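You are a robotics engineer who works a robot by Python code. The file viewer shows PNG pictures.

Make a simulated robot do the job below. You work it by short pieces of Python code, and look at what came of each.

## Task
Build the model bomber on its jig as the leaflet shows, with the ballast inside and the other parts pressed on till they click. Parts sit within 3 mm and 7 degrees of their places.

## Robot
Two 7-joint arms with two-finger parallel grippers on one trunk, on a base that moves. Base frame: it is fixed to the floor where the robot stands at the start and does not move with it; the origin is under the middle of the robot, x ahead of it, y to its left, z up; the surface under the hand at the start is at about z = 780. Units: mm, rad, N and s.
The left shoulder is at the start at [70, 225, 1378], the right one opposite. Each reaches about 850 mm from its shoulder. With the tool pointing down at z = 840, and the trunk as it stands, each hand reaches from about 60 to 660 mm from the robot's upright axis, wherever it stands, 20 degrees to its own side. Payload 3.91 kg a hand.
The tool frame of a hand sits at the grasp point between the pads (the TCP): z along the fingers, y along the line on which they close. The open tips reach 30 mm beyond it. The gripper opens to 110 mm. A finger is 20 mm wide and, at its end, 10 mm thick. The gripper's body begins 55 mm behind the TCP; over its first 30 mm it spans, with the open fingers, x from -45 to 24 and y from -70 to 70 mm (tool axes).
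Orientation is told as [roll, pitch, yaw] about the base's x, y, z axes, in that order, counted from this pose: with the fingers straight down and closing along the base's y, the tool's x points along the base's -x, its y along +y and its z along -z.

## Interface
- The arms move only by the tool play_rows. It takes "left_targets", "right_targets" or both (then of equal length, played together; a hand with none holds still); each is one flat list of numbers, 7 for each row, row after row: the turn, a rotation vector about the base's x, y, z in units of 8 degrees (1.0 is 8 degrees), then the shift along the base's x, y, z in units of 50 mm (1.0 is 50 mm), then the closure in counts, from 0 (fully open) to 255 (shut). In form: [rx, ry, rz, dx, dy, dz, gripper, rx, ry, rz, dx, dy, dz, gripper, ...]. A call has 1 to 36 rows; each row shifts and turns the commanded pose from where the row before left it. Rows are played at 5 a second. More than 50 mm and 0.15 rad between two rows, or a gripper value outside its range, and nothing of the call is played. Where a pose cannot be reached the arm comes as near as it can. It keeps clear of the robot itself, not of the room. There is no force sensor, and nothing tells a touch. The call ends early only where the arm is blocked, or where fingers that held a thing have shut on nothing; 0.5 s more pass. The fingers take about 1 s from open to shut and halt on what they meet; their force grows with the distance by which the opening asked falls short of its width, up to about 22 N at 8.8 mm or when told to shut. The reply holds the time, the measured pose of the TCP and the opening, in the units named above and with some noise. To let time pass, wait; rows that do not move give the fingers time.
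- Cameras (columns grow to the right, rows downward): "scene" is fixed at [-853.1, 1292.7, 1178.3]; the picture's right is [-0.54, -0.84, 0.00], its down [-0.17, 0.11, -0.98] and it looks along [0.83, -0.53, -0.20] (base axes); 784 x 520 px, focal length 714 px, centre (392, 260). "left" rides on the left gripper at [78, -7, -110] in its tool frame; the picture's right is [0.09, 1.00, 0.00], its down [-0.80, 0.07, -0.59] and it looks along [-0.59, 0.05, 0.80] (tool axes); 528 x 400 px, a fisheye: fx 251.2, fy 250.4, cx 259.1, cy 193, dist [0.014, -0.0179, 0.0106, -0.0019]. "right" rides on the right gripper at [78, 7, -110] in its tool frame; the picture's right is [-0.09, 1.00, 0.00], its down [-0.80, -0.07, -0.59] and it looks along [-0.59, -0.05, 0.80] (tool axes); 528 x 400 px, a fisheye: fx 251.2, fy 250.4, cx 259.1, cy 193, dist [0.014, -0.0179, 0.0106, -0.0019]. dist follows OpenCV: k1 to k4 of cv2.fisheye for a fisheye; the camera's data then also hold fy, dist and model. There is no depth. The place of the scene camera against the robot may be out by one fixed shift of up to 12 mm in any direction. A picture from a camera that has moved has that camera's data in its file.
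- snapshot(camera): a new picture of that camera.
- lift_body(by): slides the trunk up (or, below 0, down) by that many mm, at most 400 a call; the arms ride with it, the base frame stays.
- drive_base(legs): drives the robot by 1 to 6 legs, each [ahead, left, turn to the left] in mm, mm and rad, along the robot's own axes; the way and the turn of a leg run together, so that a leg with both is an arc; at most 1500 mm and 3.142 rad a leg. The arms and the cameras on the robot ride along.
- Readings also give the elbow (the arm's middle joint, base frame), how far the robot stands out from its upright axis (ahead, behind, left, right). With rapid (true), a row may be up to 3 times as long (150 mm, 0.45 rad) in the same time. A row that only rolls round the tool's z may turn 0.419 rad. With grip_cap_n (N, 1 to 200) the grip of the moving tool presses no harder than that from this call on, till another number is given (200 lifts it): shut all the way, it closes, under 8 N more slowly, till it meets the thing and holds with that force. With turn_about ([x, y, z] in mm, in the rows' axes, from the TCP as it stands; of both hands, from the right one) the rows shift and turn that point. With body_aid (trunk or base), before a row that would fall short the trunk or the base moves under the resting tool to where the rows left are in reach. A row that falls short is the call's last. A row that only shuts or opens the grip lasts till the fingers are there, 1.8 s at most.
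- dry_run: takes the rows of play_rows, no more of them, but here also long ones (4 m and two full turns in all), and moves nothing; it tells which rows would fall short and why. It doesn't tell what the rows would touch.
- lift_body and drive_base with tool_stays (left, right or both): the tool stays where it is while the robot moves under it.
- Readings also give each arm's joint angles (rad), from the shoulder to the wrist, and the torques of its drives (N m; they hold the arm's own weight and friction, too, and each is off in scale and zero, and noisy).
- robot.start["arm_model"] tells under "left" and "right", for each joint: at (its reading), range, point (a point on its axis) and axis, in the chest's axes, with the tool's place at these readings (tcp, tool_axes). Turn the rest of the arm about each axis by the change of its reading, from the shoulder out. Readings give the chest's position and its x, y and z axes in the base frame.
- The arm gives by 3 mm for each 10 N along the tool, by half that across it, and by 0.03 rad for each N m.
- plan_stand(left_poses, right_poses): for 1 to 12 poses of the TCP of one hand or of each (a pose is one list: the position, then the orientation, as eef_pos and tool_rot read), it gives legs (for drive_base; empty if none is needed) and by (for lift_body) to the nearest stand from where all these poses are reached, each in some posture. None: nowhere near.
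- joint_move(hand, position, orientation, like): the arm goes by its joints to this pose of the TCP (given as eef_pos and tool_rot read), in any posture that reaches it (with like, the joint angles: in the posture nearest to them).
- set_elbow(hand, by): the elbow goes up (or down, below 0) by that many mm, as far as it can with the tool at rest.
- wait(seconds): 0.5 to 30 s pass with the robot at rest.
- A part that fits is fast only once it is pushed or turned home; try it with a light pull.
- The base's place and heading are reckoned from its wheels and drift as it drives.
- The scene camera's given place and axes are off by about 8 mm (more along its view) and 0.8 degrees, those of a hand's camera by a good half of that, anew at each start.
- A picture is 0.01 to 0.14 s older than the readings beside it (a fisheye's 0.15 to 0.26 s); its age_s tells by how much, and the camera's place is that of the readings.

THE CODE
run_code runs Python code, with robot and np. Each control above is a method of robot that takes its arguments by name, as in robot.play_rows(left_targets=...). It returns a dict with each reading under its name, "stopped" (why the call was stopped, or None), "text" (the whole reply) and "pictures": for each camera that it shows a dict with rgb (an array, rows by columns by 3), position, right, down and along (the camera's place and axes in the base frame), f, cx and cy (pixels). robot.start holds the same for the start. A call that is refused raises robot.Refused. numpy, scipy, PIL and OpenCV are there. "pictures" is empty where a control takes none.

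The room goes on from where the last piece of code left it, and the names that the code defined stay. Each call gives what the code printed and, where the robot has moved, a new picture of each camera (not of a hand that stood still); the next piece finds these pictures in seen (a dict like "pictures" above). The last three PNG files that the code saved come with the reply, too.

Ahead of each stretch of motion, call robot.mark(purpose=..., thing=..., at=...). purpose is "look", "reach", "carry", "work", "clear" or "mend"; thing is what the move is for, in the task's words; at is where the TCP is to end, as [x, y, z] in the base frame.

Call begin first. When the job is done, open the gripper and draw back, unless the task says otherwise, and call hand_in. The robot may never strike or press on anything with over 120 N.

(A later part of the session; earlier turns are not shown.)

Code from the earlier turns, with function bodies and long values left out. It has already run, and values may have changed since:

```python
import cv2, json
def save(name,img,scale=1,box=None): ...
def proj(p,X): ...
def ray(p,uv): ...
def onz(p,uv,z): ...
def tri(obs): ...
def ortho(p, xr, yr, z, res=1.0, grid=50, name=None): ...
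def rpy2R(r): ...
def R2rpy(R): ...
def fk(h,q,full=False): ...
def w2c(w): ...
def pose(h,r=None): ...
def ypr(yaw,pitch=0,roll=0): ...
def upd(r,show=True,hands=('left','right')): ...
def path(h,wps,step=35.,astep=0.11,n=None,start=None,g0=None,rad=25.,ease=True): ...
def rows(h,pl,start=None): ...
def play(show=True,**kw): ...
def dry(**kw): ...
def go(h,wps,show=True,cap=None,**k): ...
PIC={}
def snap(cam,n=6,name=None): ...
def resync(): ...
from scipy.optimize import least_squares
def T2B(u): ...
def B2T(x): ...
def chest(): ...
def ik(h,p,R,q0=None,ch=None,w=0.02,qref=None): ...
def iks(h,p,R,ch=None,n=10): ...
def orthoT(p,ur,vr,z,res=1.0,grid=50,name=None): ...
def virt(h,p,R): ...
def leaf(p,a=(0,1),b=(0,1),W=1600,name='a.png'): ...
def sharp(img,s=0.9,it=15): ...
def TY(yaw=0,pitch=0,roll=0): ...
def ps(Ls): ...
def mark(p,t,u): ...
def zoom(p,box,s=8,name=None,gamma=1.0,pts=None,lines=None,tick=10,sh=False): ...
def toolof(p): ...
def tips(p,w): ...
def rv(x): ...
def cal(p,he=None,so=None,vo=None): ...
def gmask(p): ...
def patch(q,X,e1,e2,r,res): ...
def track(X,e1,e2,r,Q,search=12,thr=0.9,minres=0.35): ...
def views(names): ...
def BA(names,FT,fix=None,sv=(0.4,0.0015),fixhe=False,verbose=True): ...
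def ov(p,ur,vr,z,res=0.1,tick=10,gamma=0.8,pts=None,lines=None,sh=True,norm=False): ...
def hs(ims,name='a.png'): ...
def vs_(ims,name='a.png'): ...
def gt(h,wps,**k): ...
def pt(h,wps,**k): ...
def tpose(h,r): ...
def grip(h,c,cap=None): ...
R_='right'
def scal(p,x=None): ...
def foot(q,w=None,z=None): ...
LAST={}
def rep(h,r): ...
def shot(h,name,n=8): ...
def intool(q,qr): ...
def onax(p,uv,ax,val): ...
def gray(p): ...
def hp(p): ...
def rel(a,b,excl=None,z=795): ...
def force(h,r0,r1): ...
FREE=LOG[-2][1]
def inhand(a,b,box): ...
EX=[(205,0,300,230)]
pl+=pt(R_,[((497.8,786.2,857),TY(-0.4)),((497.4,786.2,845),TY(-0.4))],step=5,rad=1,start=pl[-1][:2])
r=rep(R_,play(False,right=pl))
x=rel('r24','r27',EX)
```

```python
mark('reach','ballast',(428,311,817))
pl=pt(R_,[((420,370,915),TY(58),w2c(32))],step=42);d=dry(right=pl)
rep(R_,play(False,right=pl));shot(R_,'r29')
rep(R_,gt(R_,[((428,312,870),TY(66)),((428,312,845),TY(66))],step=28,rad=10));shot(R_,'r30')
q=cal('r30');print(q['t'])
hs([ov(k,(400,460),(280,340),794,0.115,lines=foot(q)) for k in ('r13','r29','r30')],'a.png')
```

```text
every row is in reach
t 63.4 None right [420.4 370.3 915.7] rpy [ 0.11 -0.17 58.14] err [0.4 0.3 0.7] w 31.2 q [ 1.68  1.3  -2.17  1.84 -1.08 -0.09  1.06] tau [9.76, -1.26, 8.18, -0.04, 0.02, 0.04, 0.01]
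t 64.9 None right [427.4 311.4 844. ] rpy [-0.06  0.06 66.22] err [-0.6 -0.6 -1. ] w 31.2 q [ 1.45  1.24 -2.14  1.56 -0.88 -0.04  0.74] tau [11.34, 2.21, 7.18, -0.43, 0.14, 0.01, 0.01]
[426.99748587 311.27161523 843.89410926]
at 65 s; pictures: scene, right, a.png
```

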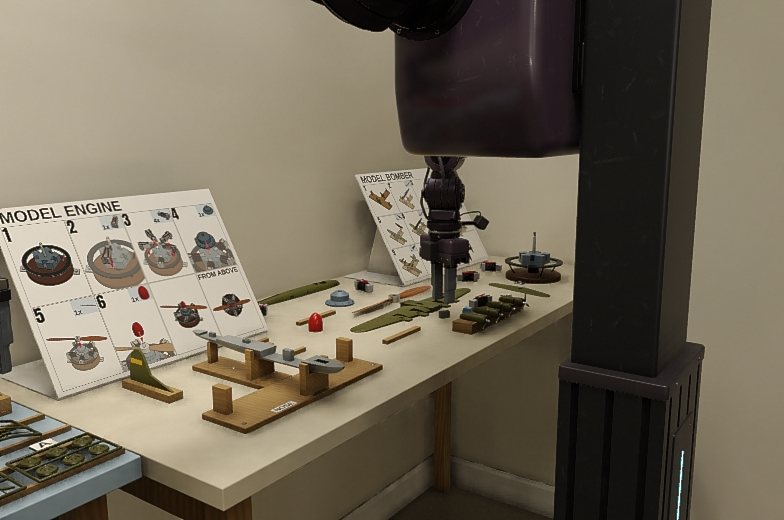

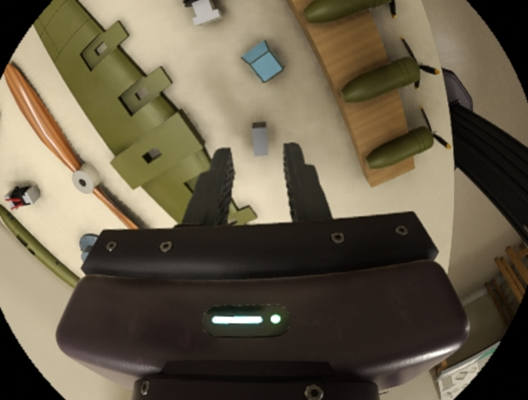

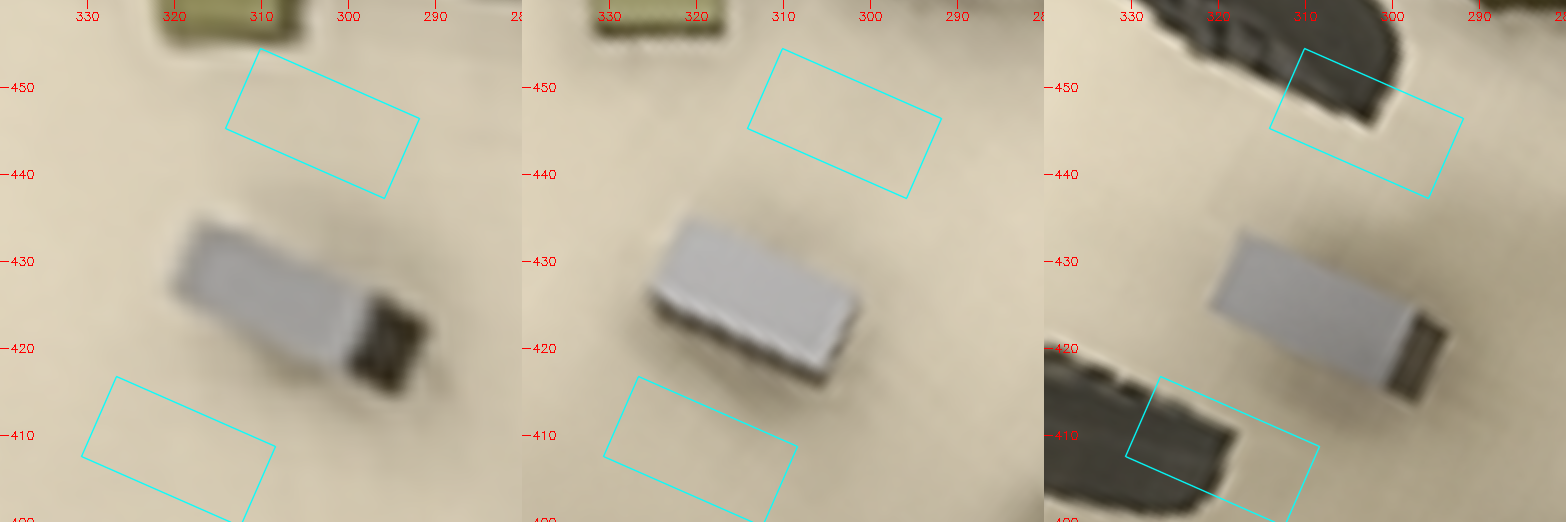

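```python
shot(R_,'r30b');rel('r30','r30b',z=785)
r=robot.wait(seconds=0.5);upd(r,False);rep(R_,r);shot(R_,'r31');rel('r30','r31',z=785)
print([cal(k)['t'].round(2) for k in ('r30','r30b','r31')])
hs([ov(k,(300,560),(225,405),790,0.3,tick=20) for k in ('r13','r29','r31')],'a.png')
```

```text
moved [-0. -0.  0.] [ 0. -0. -0.] n 119 res 0.0
t 65.4 None right [427.5 311.4 844.2] rpy [-0.17  0.06 66.11] err [-0.5 -0.6 -0.8] w 31.2 q [ 1.45  1.24 -2.14  1.56 -0.88 -0.04  0.75] tau [11.15, 2.08, 7.24, -0.5, 0.08, 0.06, -0.03]
moved [-0.69 -0.09 -0.26] [-0.06 -0.09 -0.09] n 119 res 0.07
[array([427.  , 311.27, 843.89]), array([427.  , 311.27, 843.89]), array([427.11, 311.22, 844.1 ])]
at 65 s; pictures: scene, a.png
```

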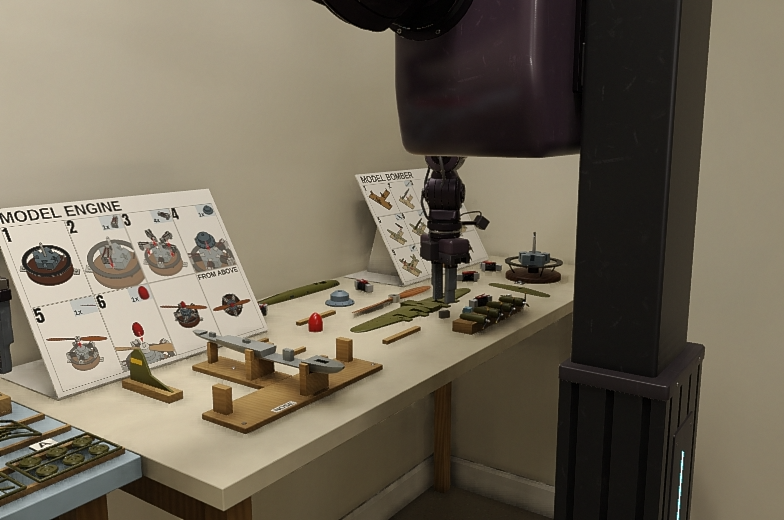

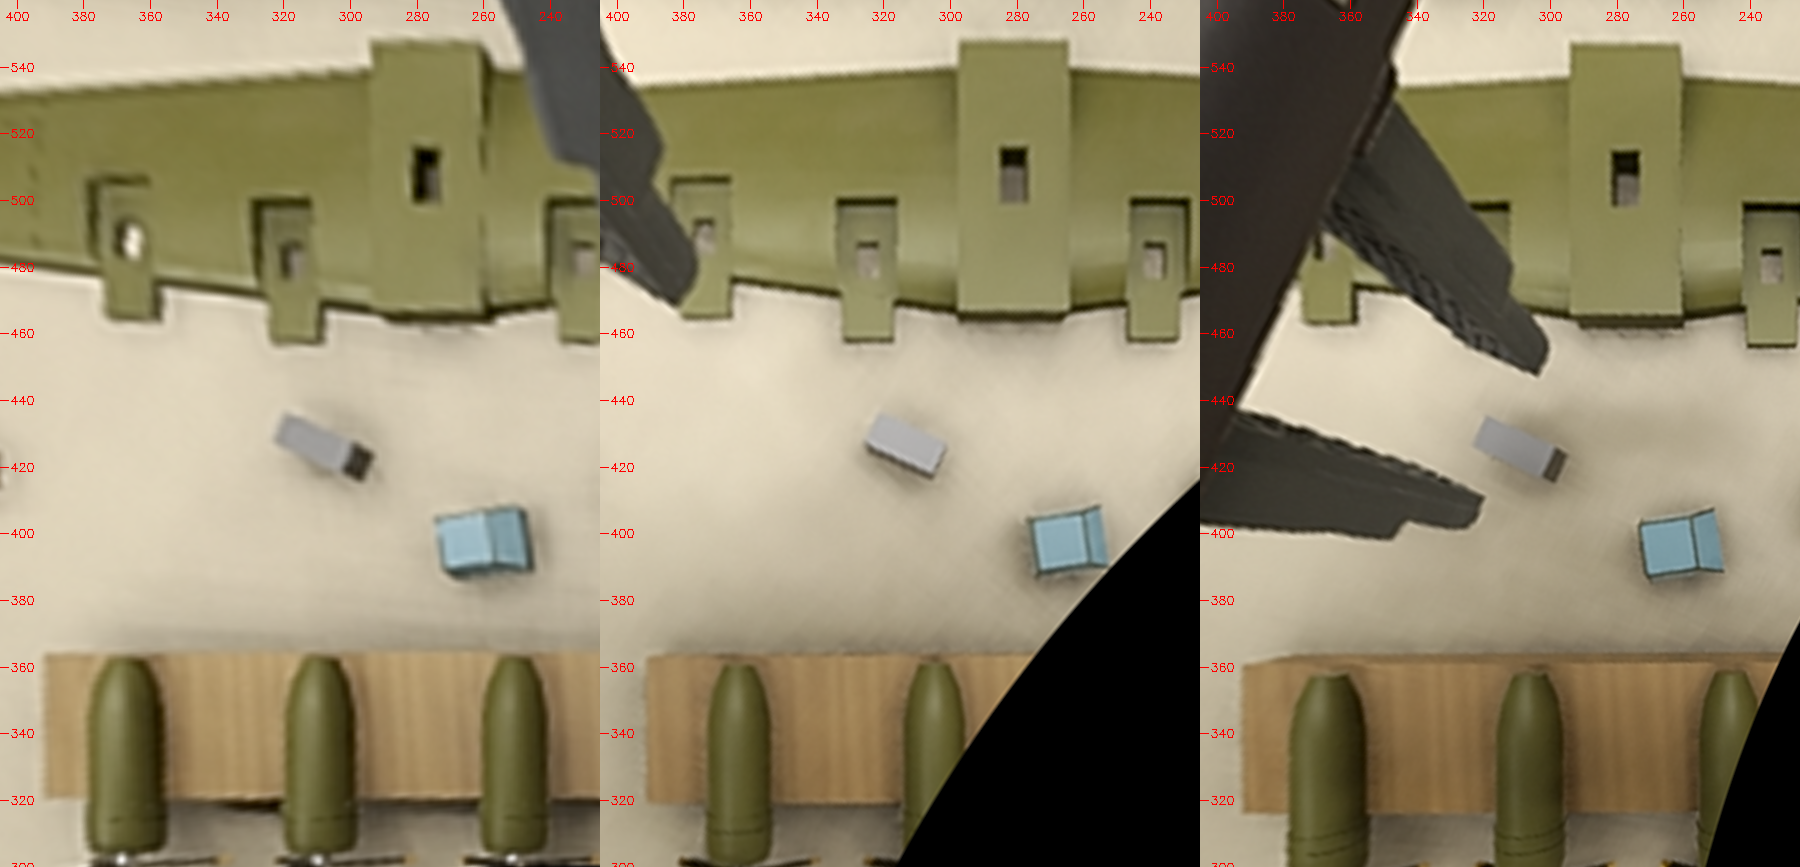

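```python
def gs(h,wps,hold=1,cap=None,**k):
    pl=pt(h,wps,**k);pl+=[pl[-1]]*hold
    return rep(h,play(False,**{h:pl},**({'grip_cap_n':cap} if cap else {})))
gs(R_,[((427.4,310.9,816),TY(66))],step=12);shot(R_,'r32',4)
a=PIC['r32']['rgb'][150:165,253:262].mean((0,1));print(a)
if abs(a[0]-a[2])<15:
    grip(R_,255);shot(R_,'r33');q=cal('r33');print(q['t'])
    hs([ov(k,(400,455),(280,340),790.5,0.1,lines=foot(q)) for k in ('r32','r33')],'a.png')
pl=pt(R_,[((427,311,870),TY(66)),((400,500,915),TY(110)),((345,760,905),TY(175)),((342.2,786.5,880),TY(180)),((342.2,786.5,864),TY(180))],step=42,astep=0.13);dry(right=pl);
```

```text
t 66.6 None right [427.9 311.1 816.3] rpy [-0.17  0.06 66.22] err [0.5 0.2 0.3] w 31.2 q [ 1.37  1.18 -2.15  1.49 -0.81 -0.02  0.74] tau [11.5, 3.21, 6.99, -0.48, 0.05, 0.03, -0.02]
[92.5037  89.71296 85.37408]
t 67.5 None right [427.8 310.9 816.1] rpy [-0.06  0.06 66.22] err [0.4 0.  0.1] w 8.7 q [ 1.37  1.18 -2.15  1.49 -0.81 -0.02  0.74] tau [11.04, 2.83, 6.85, -0.6, 0.12, 0.1, -0.04]
[428.18958593 310.77953623 815.97493341]
every row is in reach
at 68 s; pictures: scene, right, a.png
```

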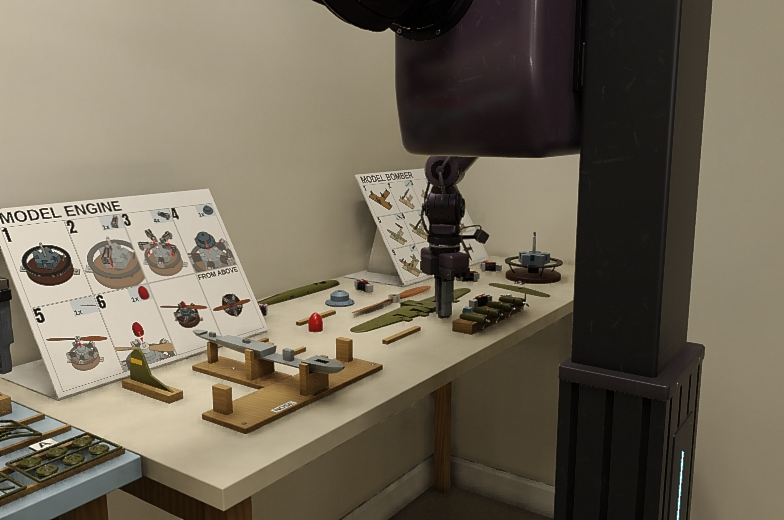

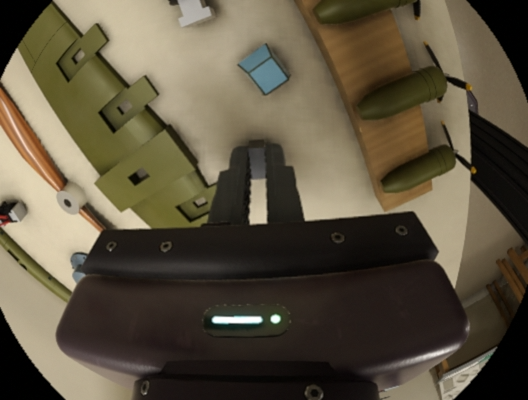

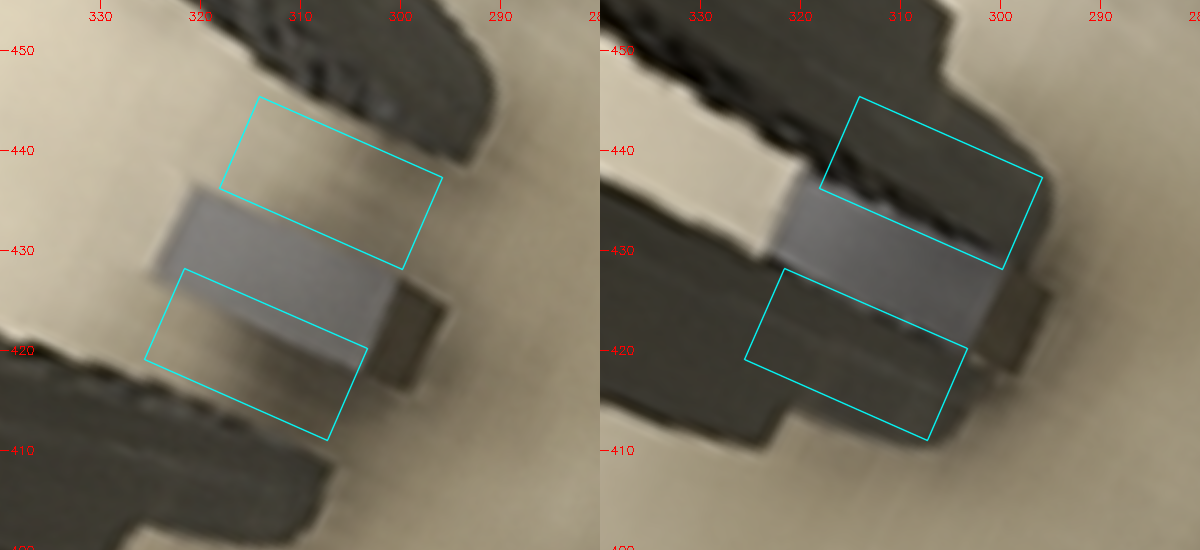

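```python
mark('carry','ballast',(342.6,786.5,866))
gs(R_,[((427,311,870),TY(66)),((400,500,915),TY(110)),((345,760,905),TY(175)),((342.6,786.5,890),TY(180)),((342.6,786.5,878),TY(180))],step=40,astep=0.13,rad=15,hold=2)
shot(R_,'r34');q=cal('r34');print(q['t'],np.degrees(R2rpy(q['R'])))
def rect(c,a,b,yaw=0):
    Z=rv([0,0,np.radians(yaw)])[:2,:2];return np.array([np.array(c[:2])+Z@np.array([x*a/2,y*b/2]) for x,y in ((1,1),(1,-1),(-1,-1),(-1,1),(1,1))])
hs([ov('r34',(295,425),(755,820),z,0.125) for z in (q['t'][2]-25,q['t'][2]-36,835)],'a.png')
```

```text
t 72.6 None right [343.4 786.4 876.6] rpy [   0.4    -0.23 -179.92] err [ 0.8 -0.1 -1.4] w 8.7 q [ 1.44  0.05 -2.05  1.76 -1.12 -0.22  0.12] tau [13.26, -0.19, 8.12, 0.93, 0.13, 0.08, -0.05]
[343.59141288 786.23964618 877.12941331] [   0.29318727   -0.21752109 -179.89502293]
at 73 s; pictures: scene, right, a.png
```

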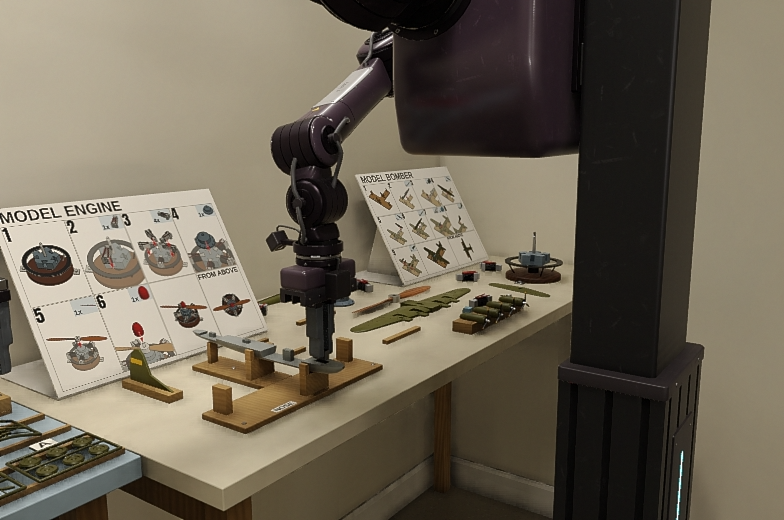

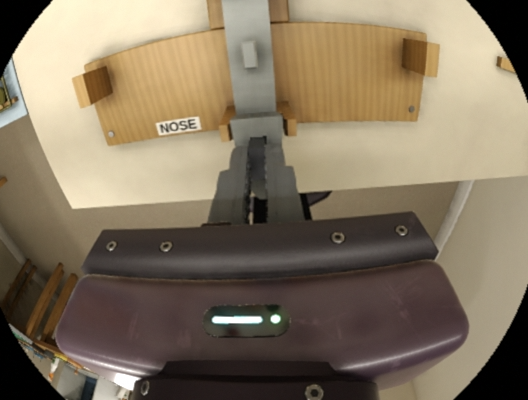

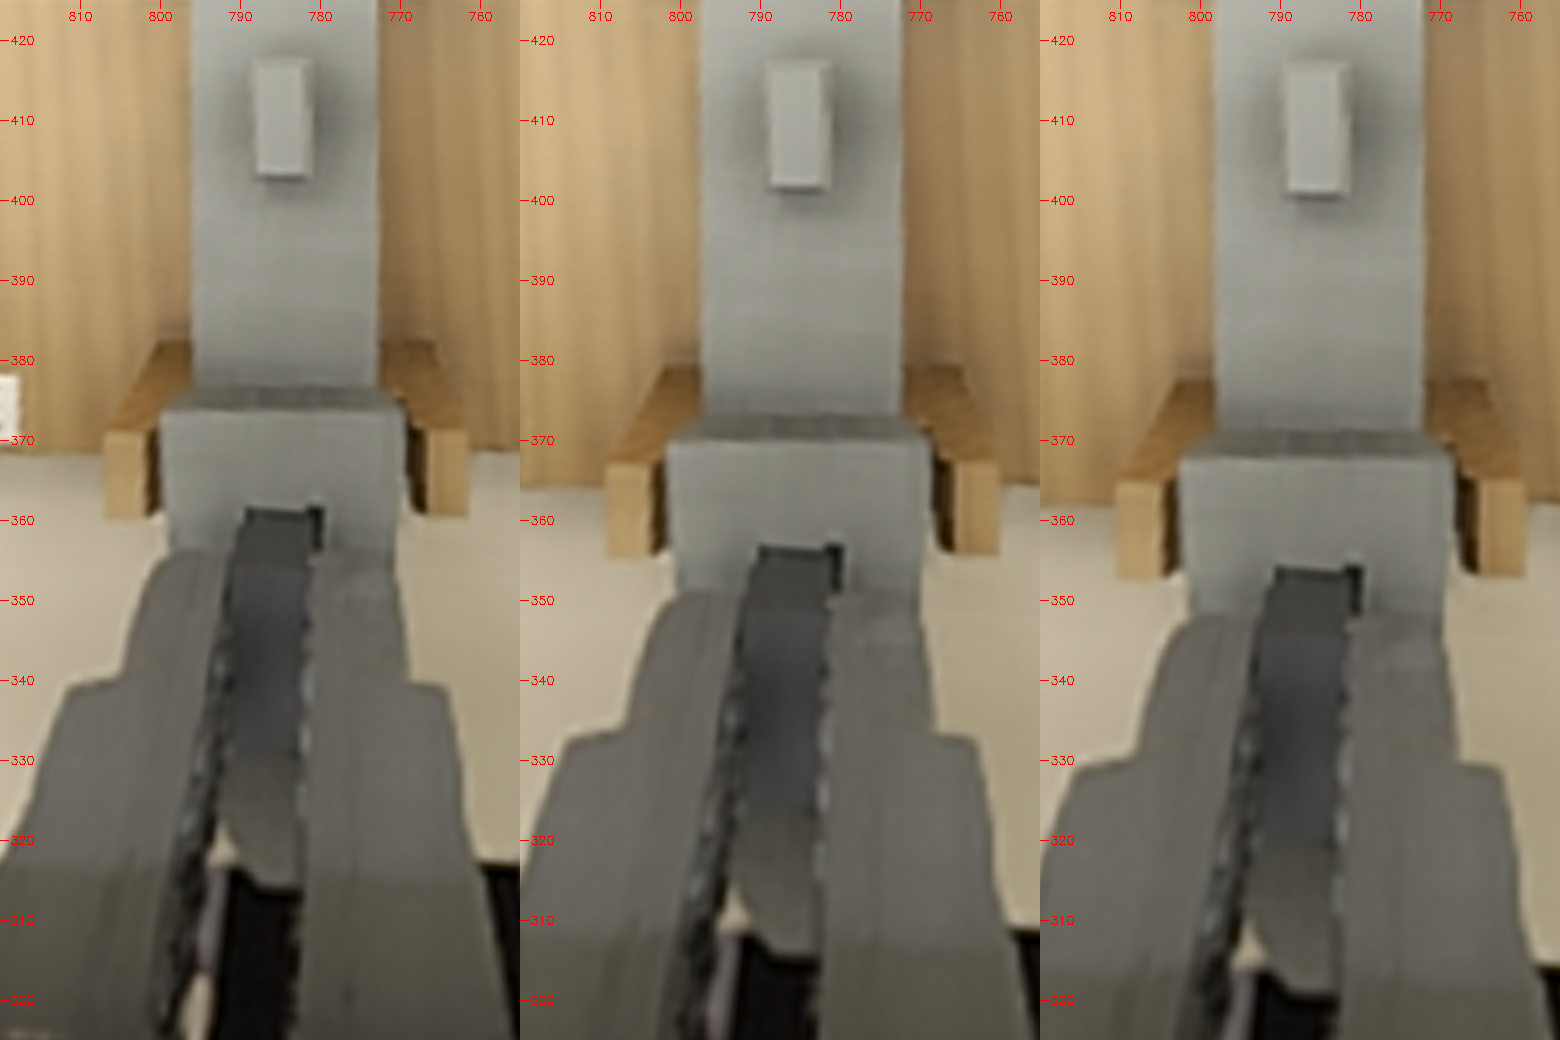

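```python
FREE=LAST['r']
r=gs(R_,[((342.0,785.3,874.5),TY(180)),((342.0,785.3,866),TY(180))],step=3.5,rad=1)
shot(R_,'r35');print(force(R_,FREE,r));rel('r34','r35',[(215,100,300,230)]);inhand('r34','r35',(250,142,266,170))
q=cal('r35');hs([ov('r35',(305,400),(755,820),z,0.125,gamma=0.6) for z in (q['t'][2]-25,835)],'a.png')
```

```text
t 74.0 None right [342.6 786.4 867.3] rpy [   0.52   -0.17 -179.98] err [0.6 1.1 1.3] w 8.7 q [ 1.42  0.04 -2.06  1.73 -1.1  -0.23  0.11] tau [12.95, -1.06, 7.54, 0.42, 0.27, -0.01, -0.04]
[ 0.5  0.8 -3.1]
moved [ -0.37  -1.34 -10.19] [ 0.1   0.27 -0.03] n 43 res 0.11
part in picture moved [-0.33  1.24] 0.48
at 74 s; pictures: scene, right, a.png
```

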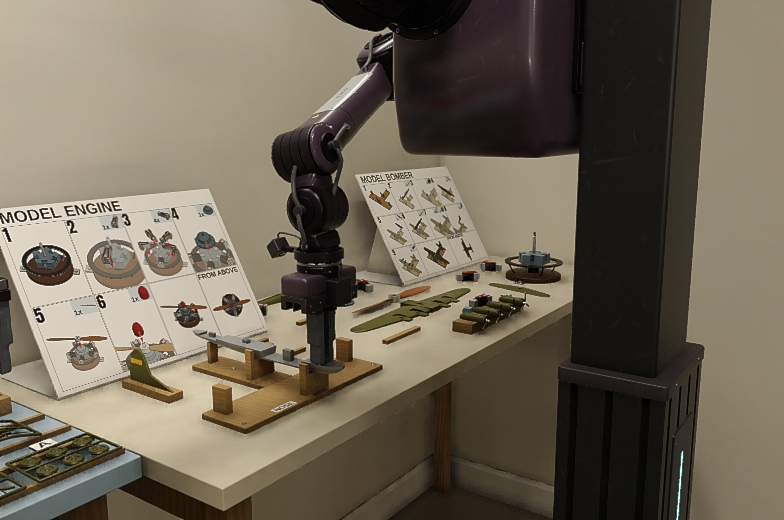

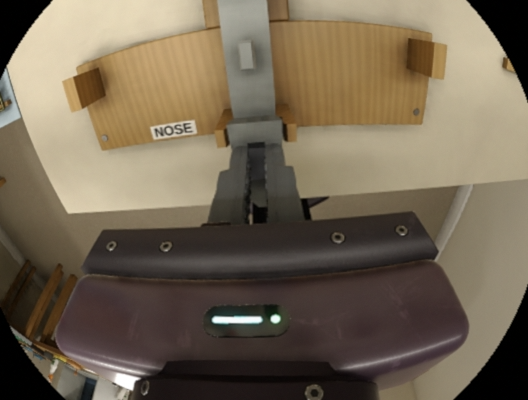

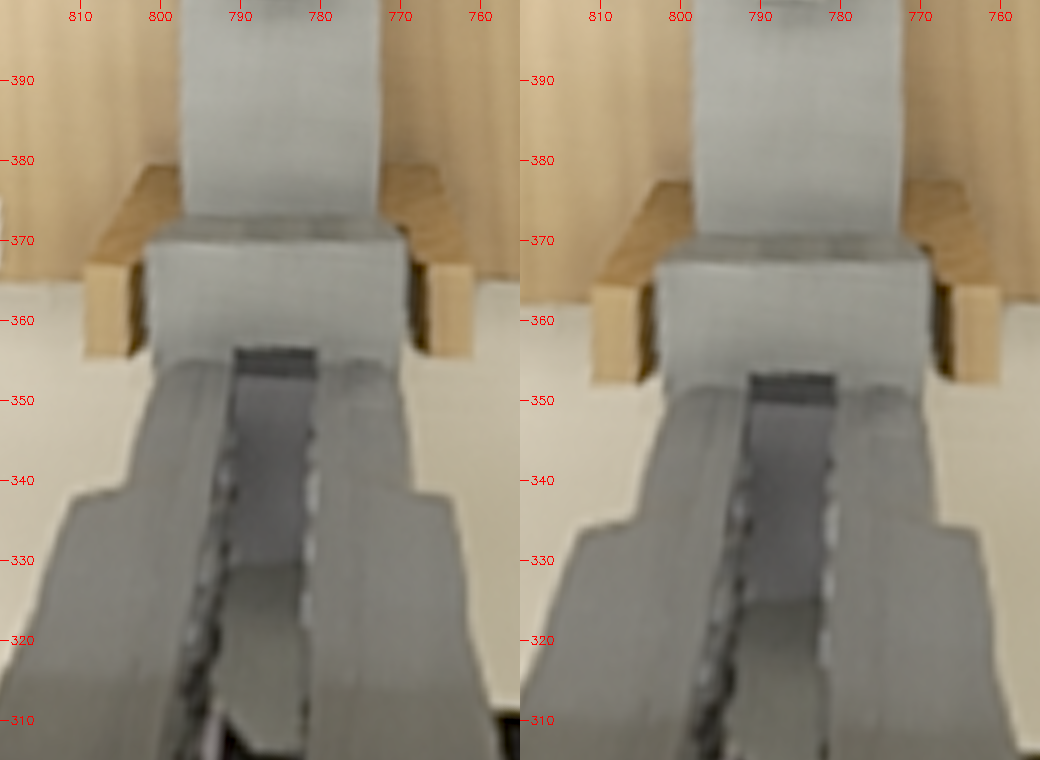

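```python
mark('clear','ballast',(345,783,900))
rep(R_,play(False,right=[(T2B((342,785.3,867)),TY(180),w2c(24))]*3));shot(R_,'r36',6)
gs(R_,[((345,783,895),TY(180)),((385,745,915),TY(160),w2c(60))],step=25,rad=10);shot(R_,'r37')
hs([ov(k,(300,400),(755,820),z,0.125,gamma=0.6) for k,z in (('r36',835),('r37',835))],'a.png')
s6=snap('scene',6);zoom(s6,(180,300,380,420),8,'b.png',0.8)
```

```text
t 74.6 None right [342.7 786.9 867.7] rpy [   0.4    -0.17 -179.92] err [0.7 1.6 0.7] w 24.0 q [ 1.42  0.04 -2.06  1.73 -1.11 -0.23  0.11] tau [13.79, -0.14, 8.04, 1.06, 0.12, 0.08, -0.03]
t 76.2 None right [384.7 745.4 915.4] rpy [  0.06  -0.46 160.2 ] err [-0.3  0.4  0.4] w 59.9 q [ 1.51  0.23 -1.97  1.82 -1.18 -0.16  0.35] tau [14.72, 0.23, 8.49, 0.61, 0.04, 0.17, -0.02]
at 76 s; pictures: scene, right, a.png, b.png
```

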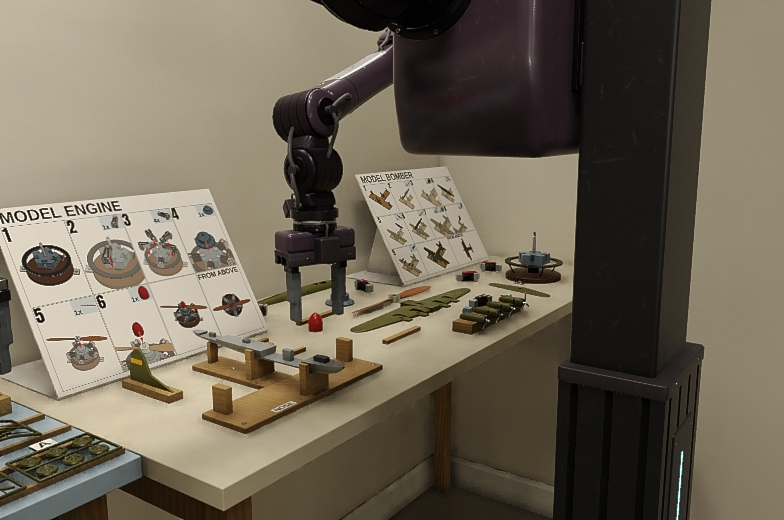

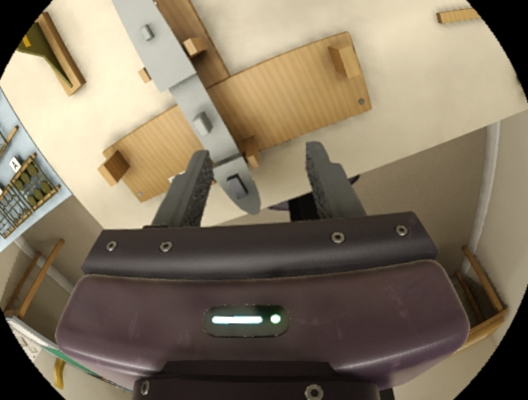

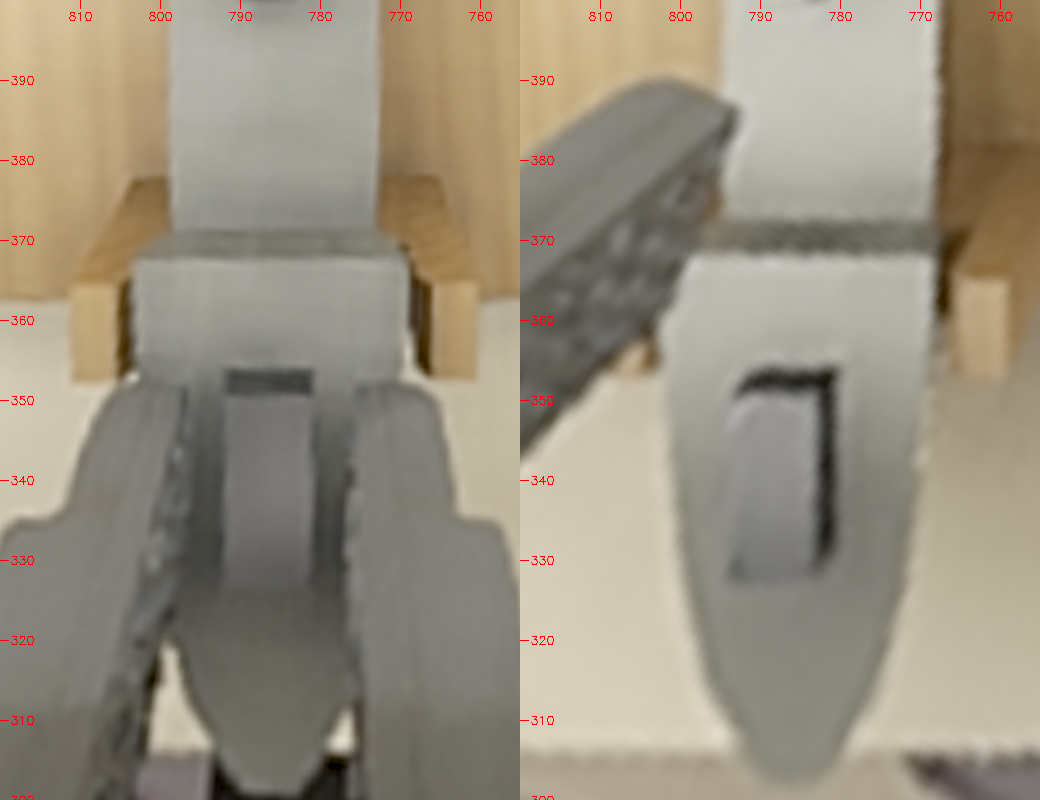

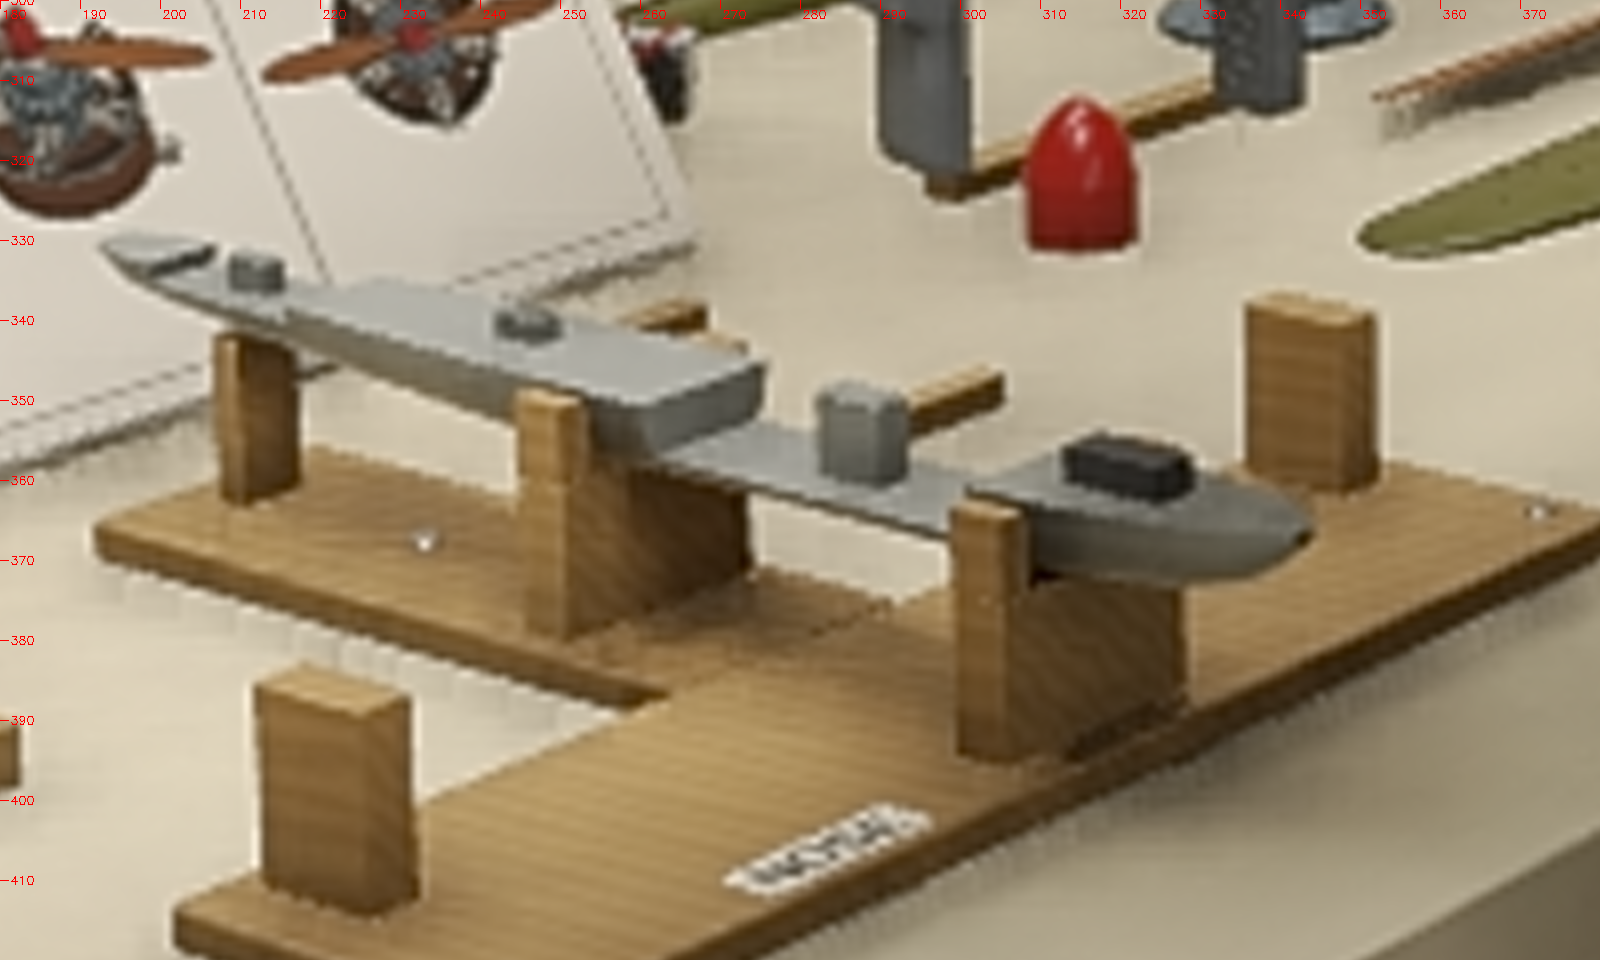

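```python
mark('reach','wing',(507.5,278.5,815))
gs(R_,[((500,330,900),TY(97),w2c(96)),((507.5,278.5,865),TY(90)),((507.5,278.5,838),TY(90))],step=42,rad=15,hold=2);shot(R_,'r38')
q=cal('r38');print(q['t'],np.degrees(R2rpy(q['R'])))
hs([ov(k,(435,580),(225,330),790.5,0.13,lines=foot(q)) for k in ('r31','r38')],'a.png')
```

```text
t 80.1 None right [507.3 279.3 838.8] rpy [ 0.17 -0.29 90.23] err [-0.2  0.8  0.8] w 95.6 q [ 1.39  1.   -2.09  1.14 -0.91  0.18  0.23] tau [14.02, 2.29, 6.82, -2.14, 0.16, 0.04, 0.01]
[507.82128113 278.80651812 839.10104378] [ 0.1877357  -0.29919501 90.26604573]
at 80 s; pictures: scene, right, a.png
```

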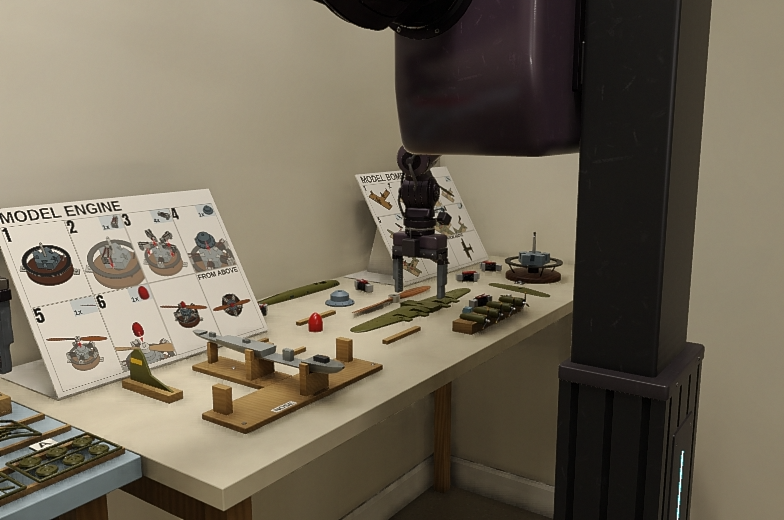

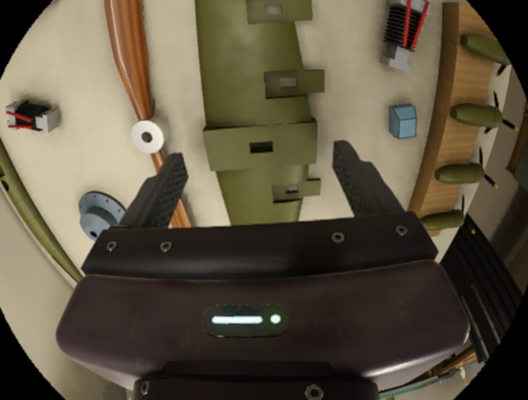

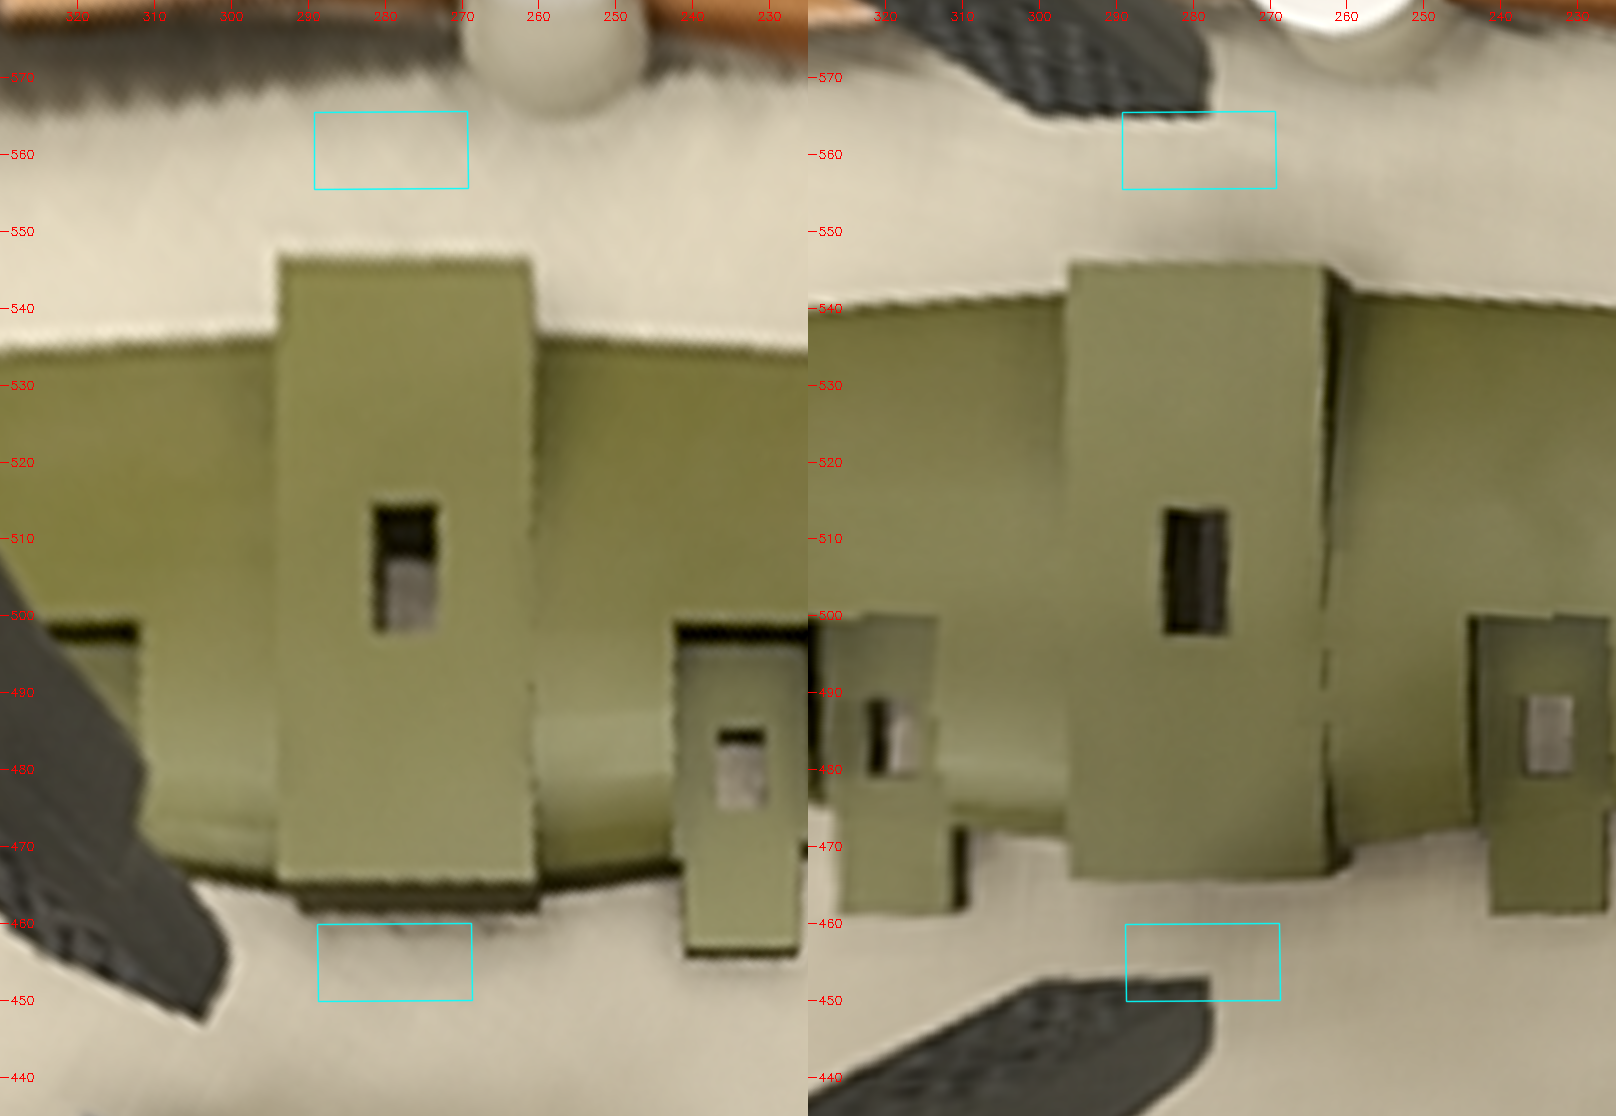

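```python
gs(R_,[((505.7,279.1,815.2),TY(89.9))],step=10);shot(R_,'r39',4)
a=PIC['r39']['rgb'][152:170,205:235].mean((0,1));b=PIC['r39']['rgb'][145:165,285:315].mean((0,1));print(a,b)
if a[2]<0.72*a[0] and b[2]<0.72*b[0]:
    grip(R_,255);shot(R_,'r40');q=cal('r40');print(q['t'])
    hs([ov(k,(435,580),(225,330),790,0.13,lines=foot(q)) for k in ('r39','r40')],'a.png')
pl=pt(R_,[((505,280,880),TY(90)),((480,380,925),TY(90)),((412,740,915),TY(90)),((407.7,786,890),TY(90)),((407.7,786,862),TY(90))],step=42);dry(right=pl);
```

```text
t 81.2 None right [506.7 280.5 816.4] rpy [ 0.17  0.   89.77] err [1.  1.4 1.2] w 95.6 q [ 1.32  0.96 -2.09  1.08 -0.86  0.18  0.24] tau [14.65, 3.81, 6.32, -1.99, 0.19, 0.03, 0.01]
[103.208336  98.76343   60.43611 ] [92.175415 88.20333  53.332085]
t 82.5 None right [506.7 280.5 816.8] rpy [ 0.29 -0.06 89.77] err [1.  1.4 1.6] w 79.5 q [ 1.32  0.96 -2.09  1.08 -0.86  0.18  0.24] tau [14.0, 3.64, 6.2, -2.09, 0.26, 0.06, -0.02]
[506.82337056 280.62416386 816.47464878]
every row is in reach
at 83 s; pictures: scene, right, a.png
```

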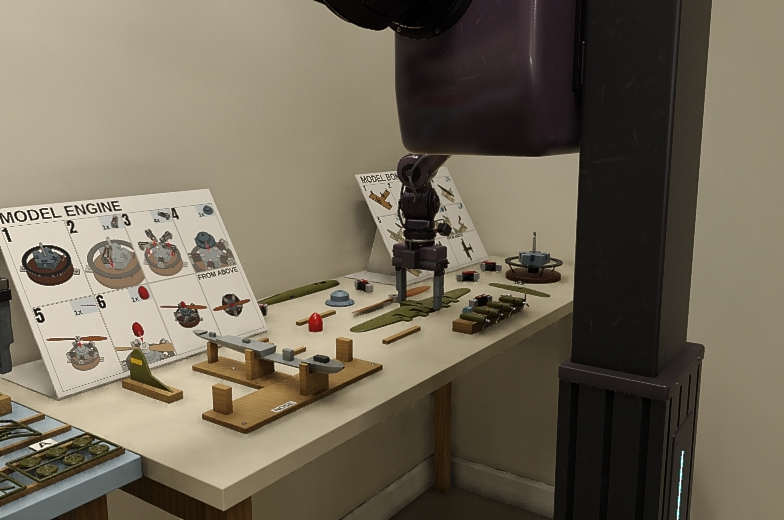

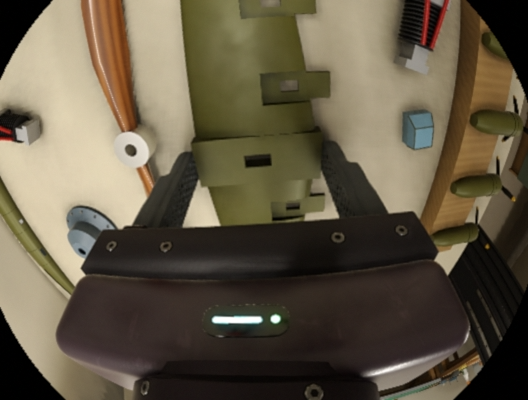

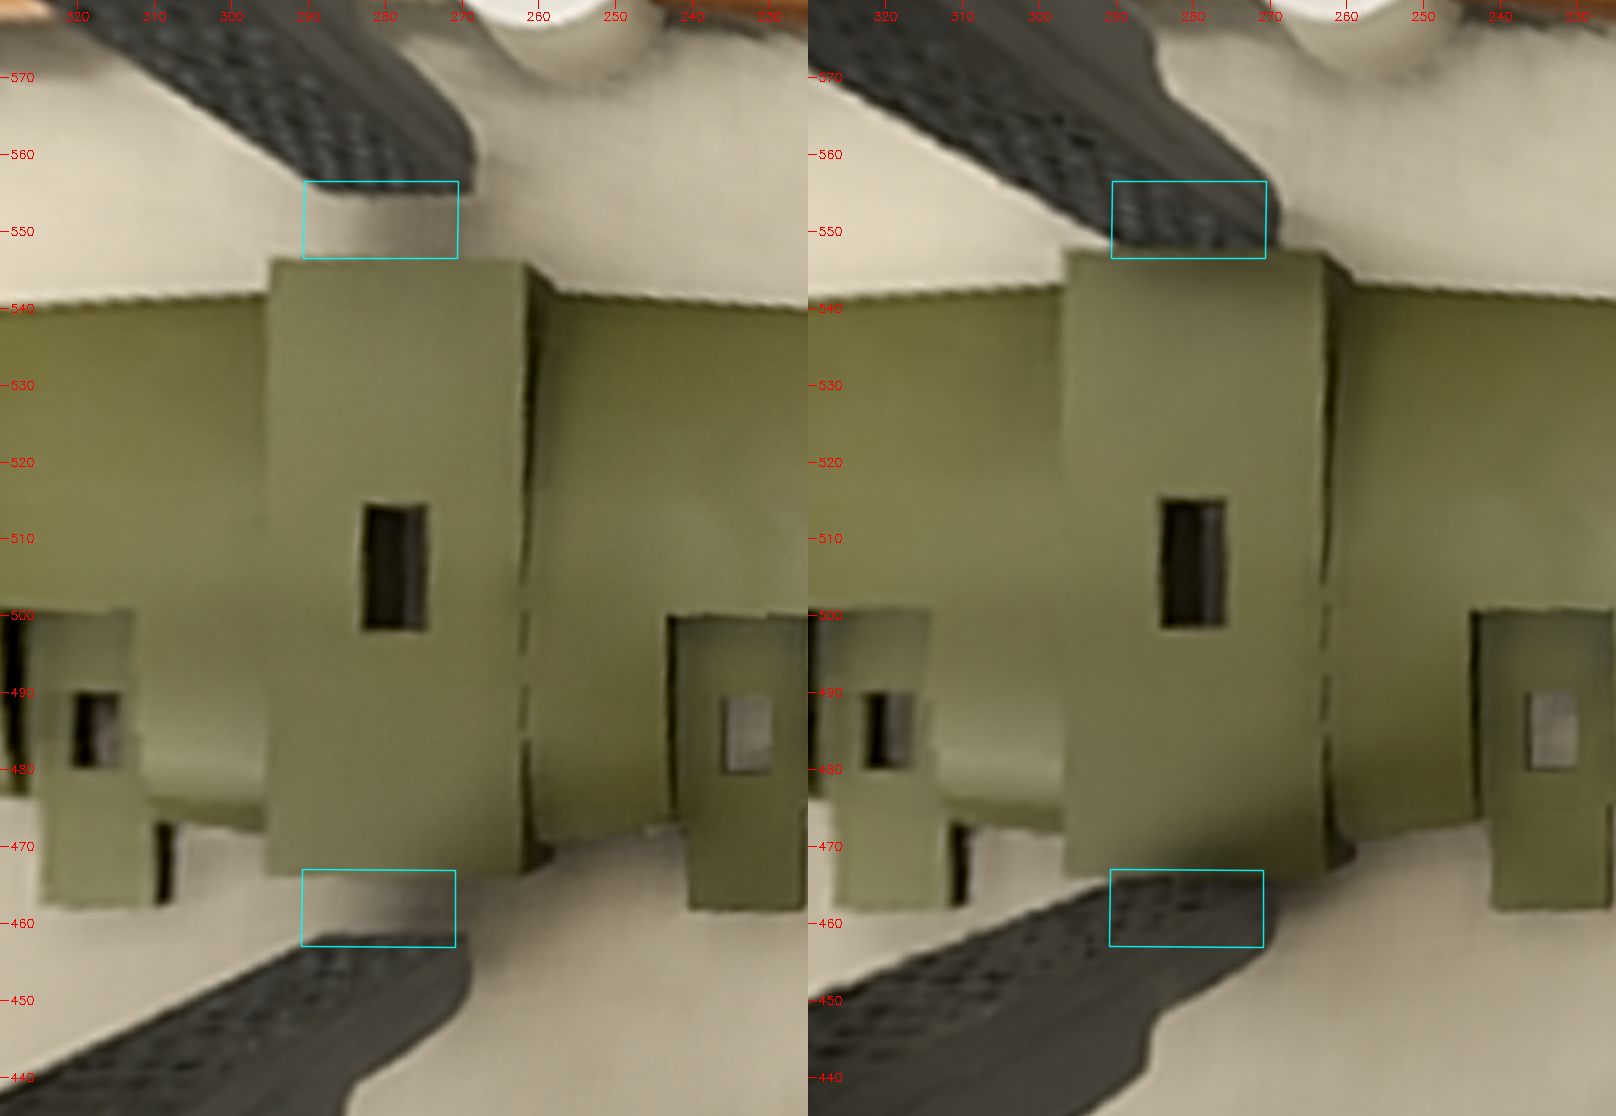

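```python
print(cal('r39')['t'],cal('r40')['t'])
rel('r39','r40',[(170,0,340,230)],z=788)
def relpart(a,b,boxes,ztool):
    A=cal(a);o=intool(A,A);m=np.zeros((400,528),np.uint8)
    for (x0,y0,x1,y1) in boxes: m[y0:y1,x0:x1]=1
    ga,gb=hp(PIC[a]),hp(PIC[b]);p0=cv2.goodFeaturesToTrack(ga,60,0.03,4,mask=m)
    p1,st,er=cv2.calcOpticalFlowPyrLK(ga,gb,p0,None,winSize=(9,9),maxLevel=1);ok=st.ravel()==1;p0=p0[ok,0];p1=p1[ok,0]
    X=onax(o,p0,2,ztool);c=np.array([0,0,ztool])
    s=least_squares(lambda x:np.r_[(proj(o,(X-c)@rv(x[3:]).T+c+x[:3])-p1).ravel(),x[3:]*3],np.zeros(6),loss='soft_l1',f_scale=0.2)
    print('part moved in tool axes',s.x[:3].round(2),np.degrees(s.x[3:]).round(2),len(X),np.median(abs(s.fun)).round(2));return s.x
WB=[(240,148,276,172),(256,66,305,110),(272,196,305,214),(235,3,295,22)]
relpart('r39','r40',WB,29)
hs([zoom(PIC[k],(170,0,350,230),4.5,None,0.7,tick=20) for k in ('r39','r40')])
```

```text
[506.89316118 280.66433163 816.03943848] [506.82337056 280.62416386 816.47464878]
moved [ 0.08 -0.03 -1.71] [-0.35 -0.11 -0.49] n 102 res 0.1
part moved in tool axes [-0.21 -0.57 -1.79] [ 0.18 -0.08 -0.37] 18 0.14
at 83 s; pictures: a.png
```

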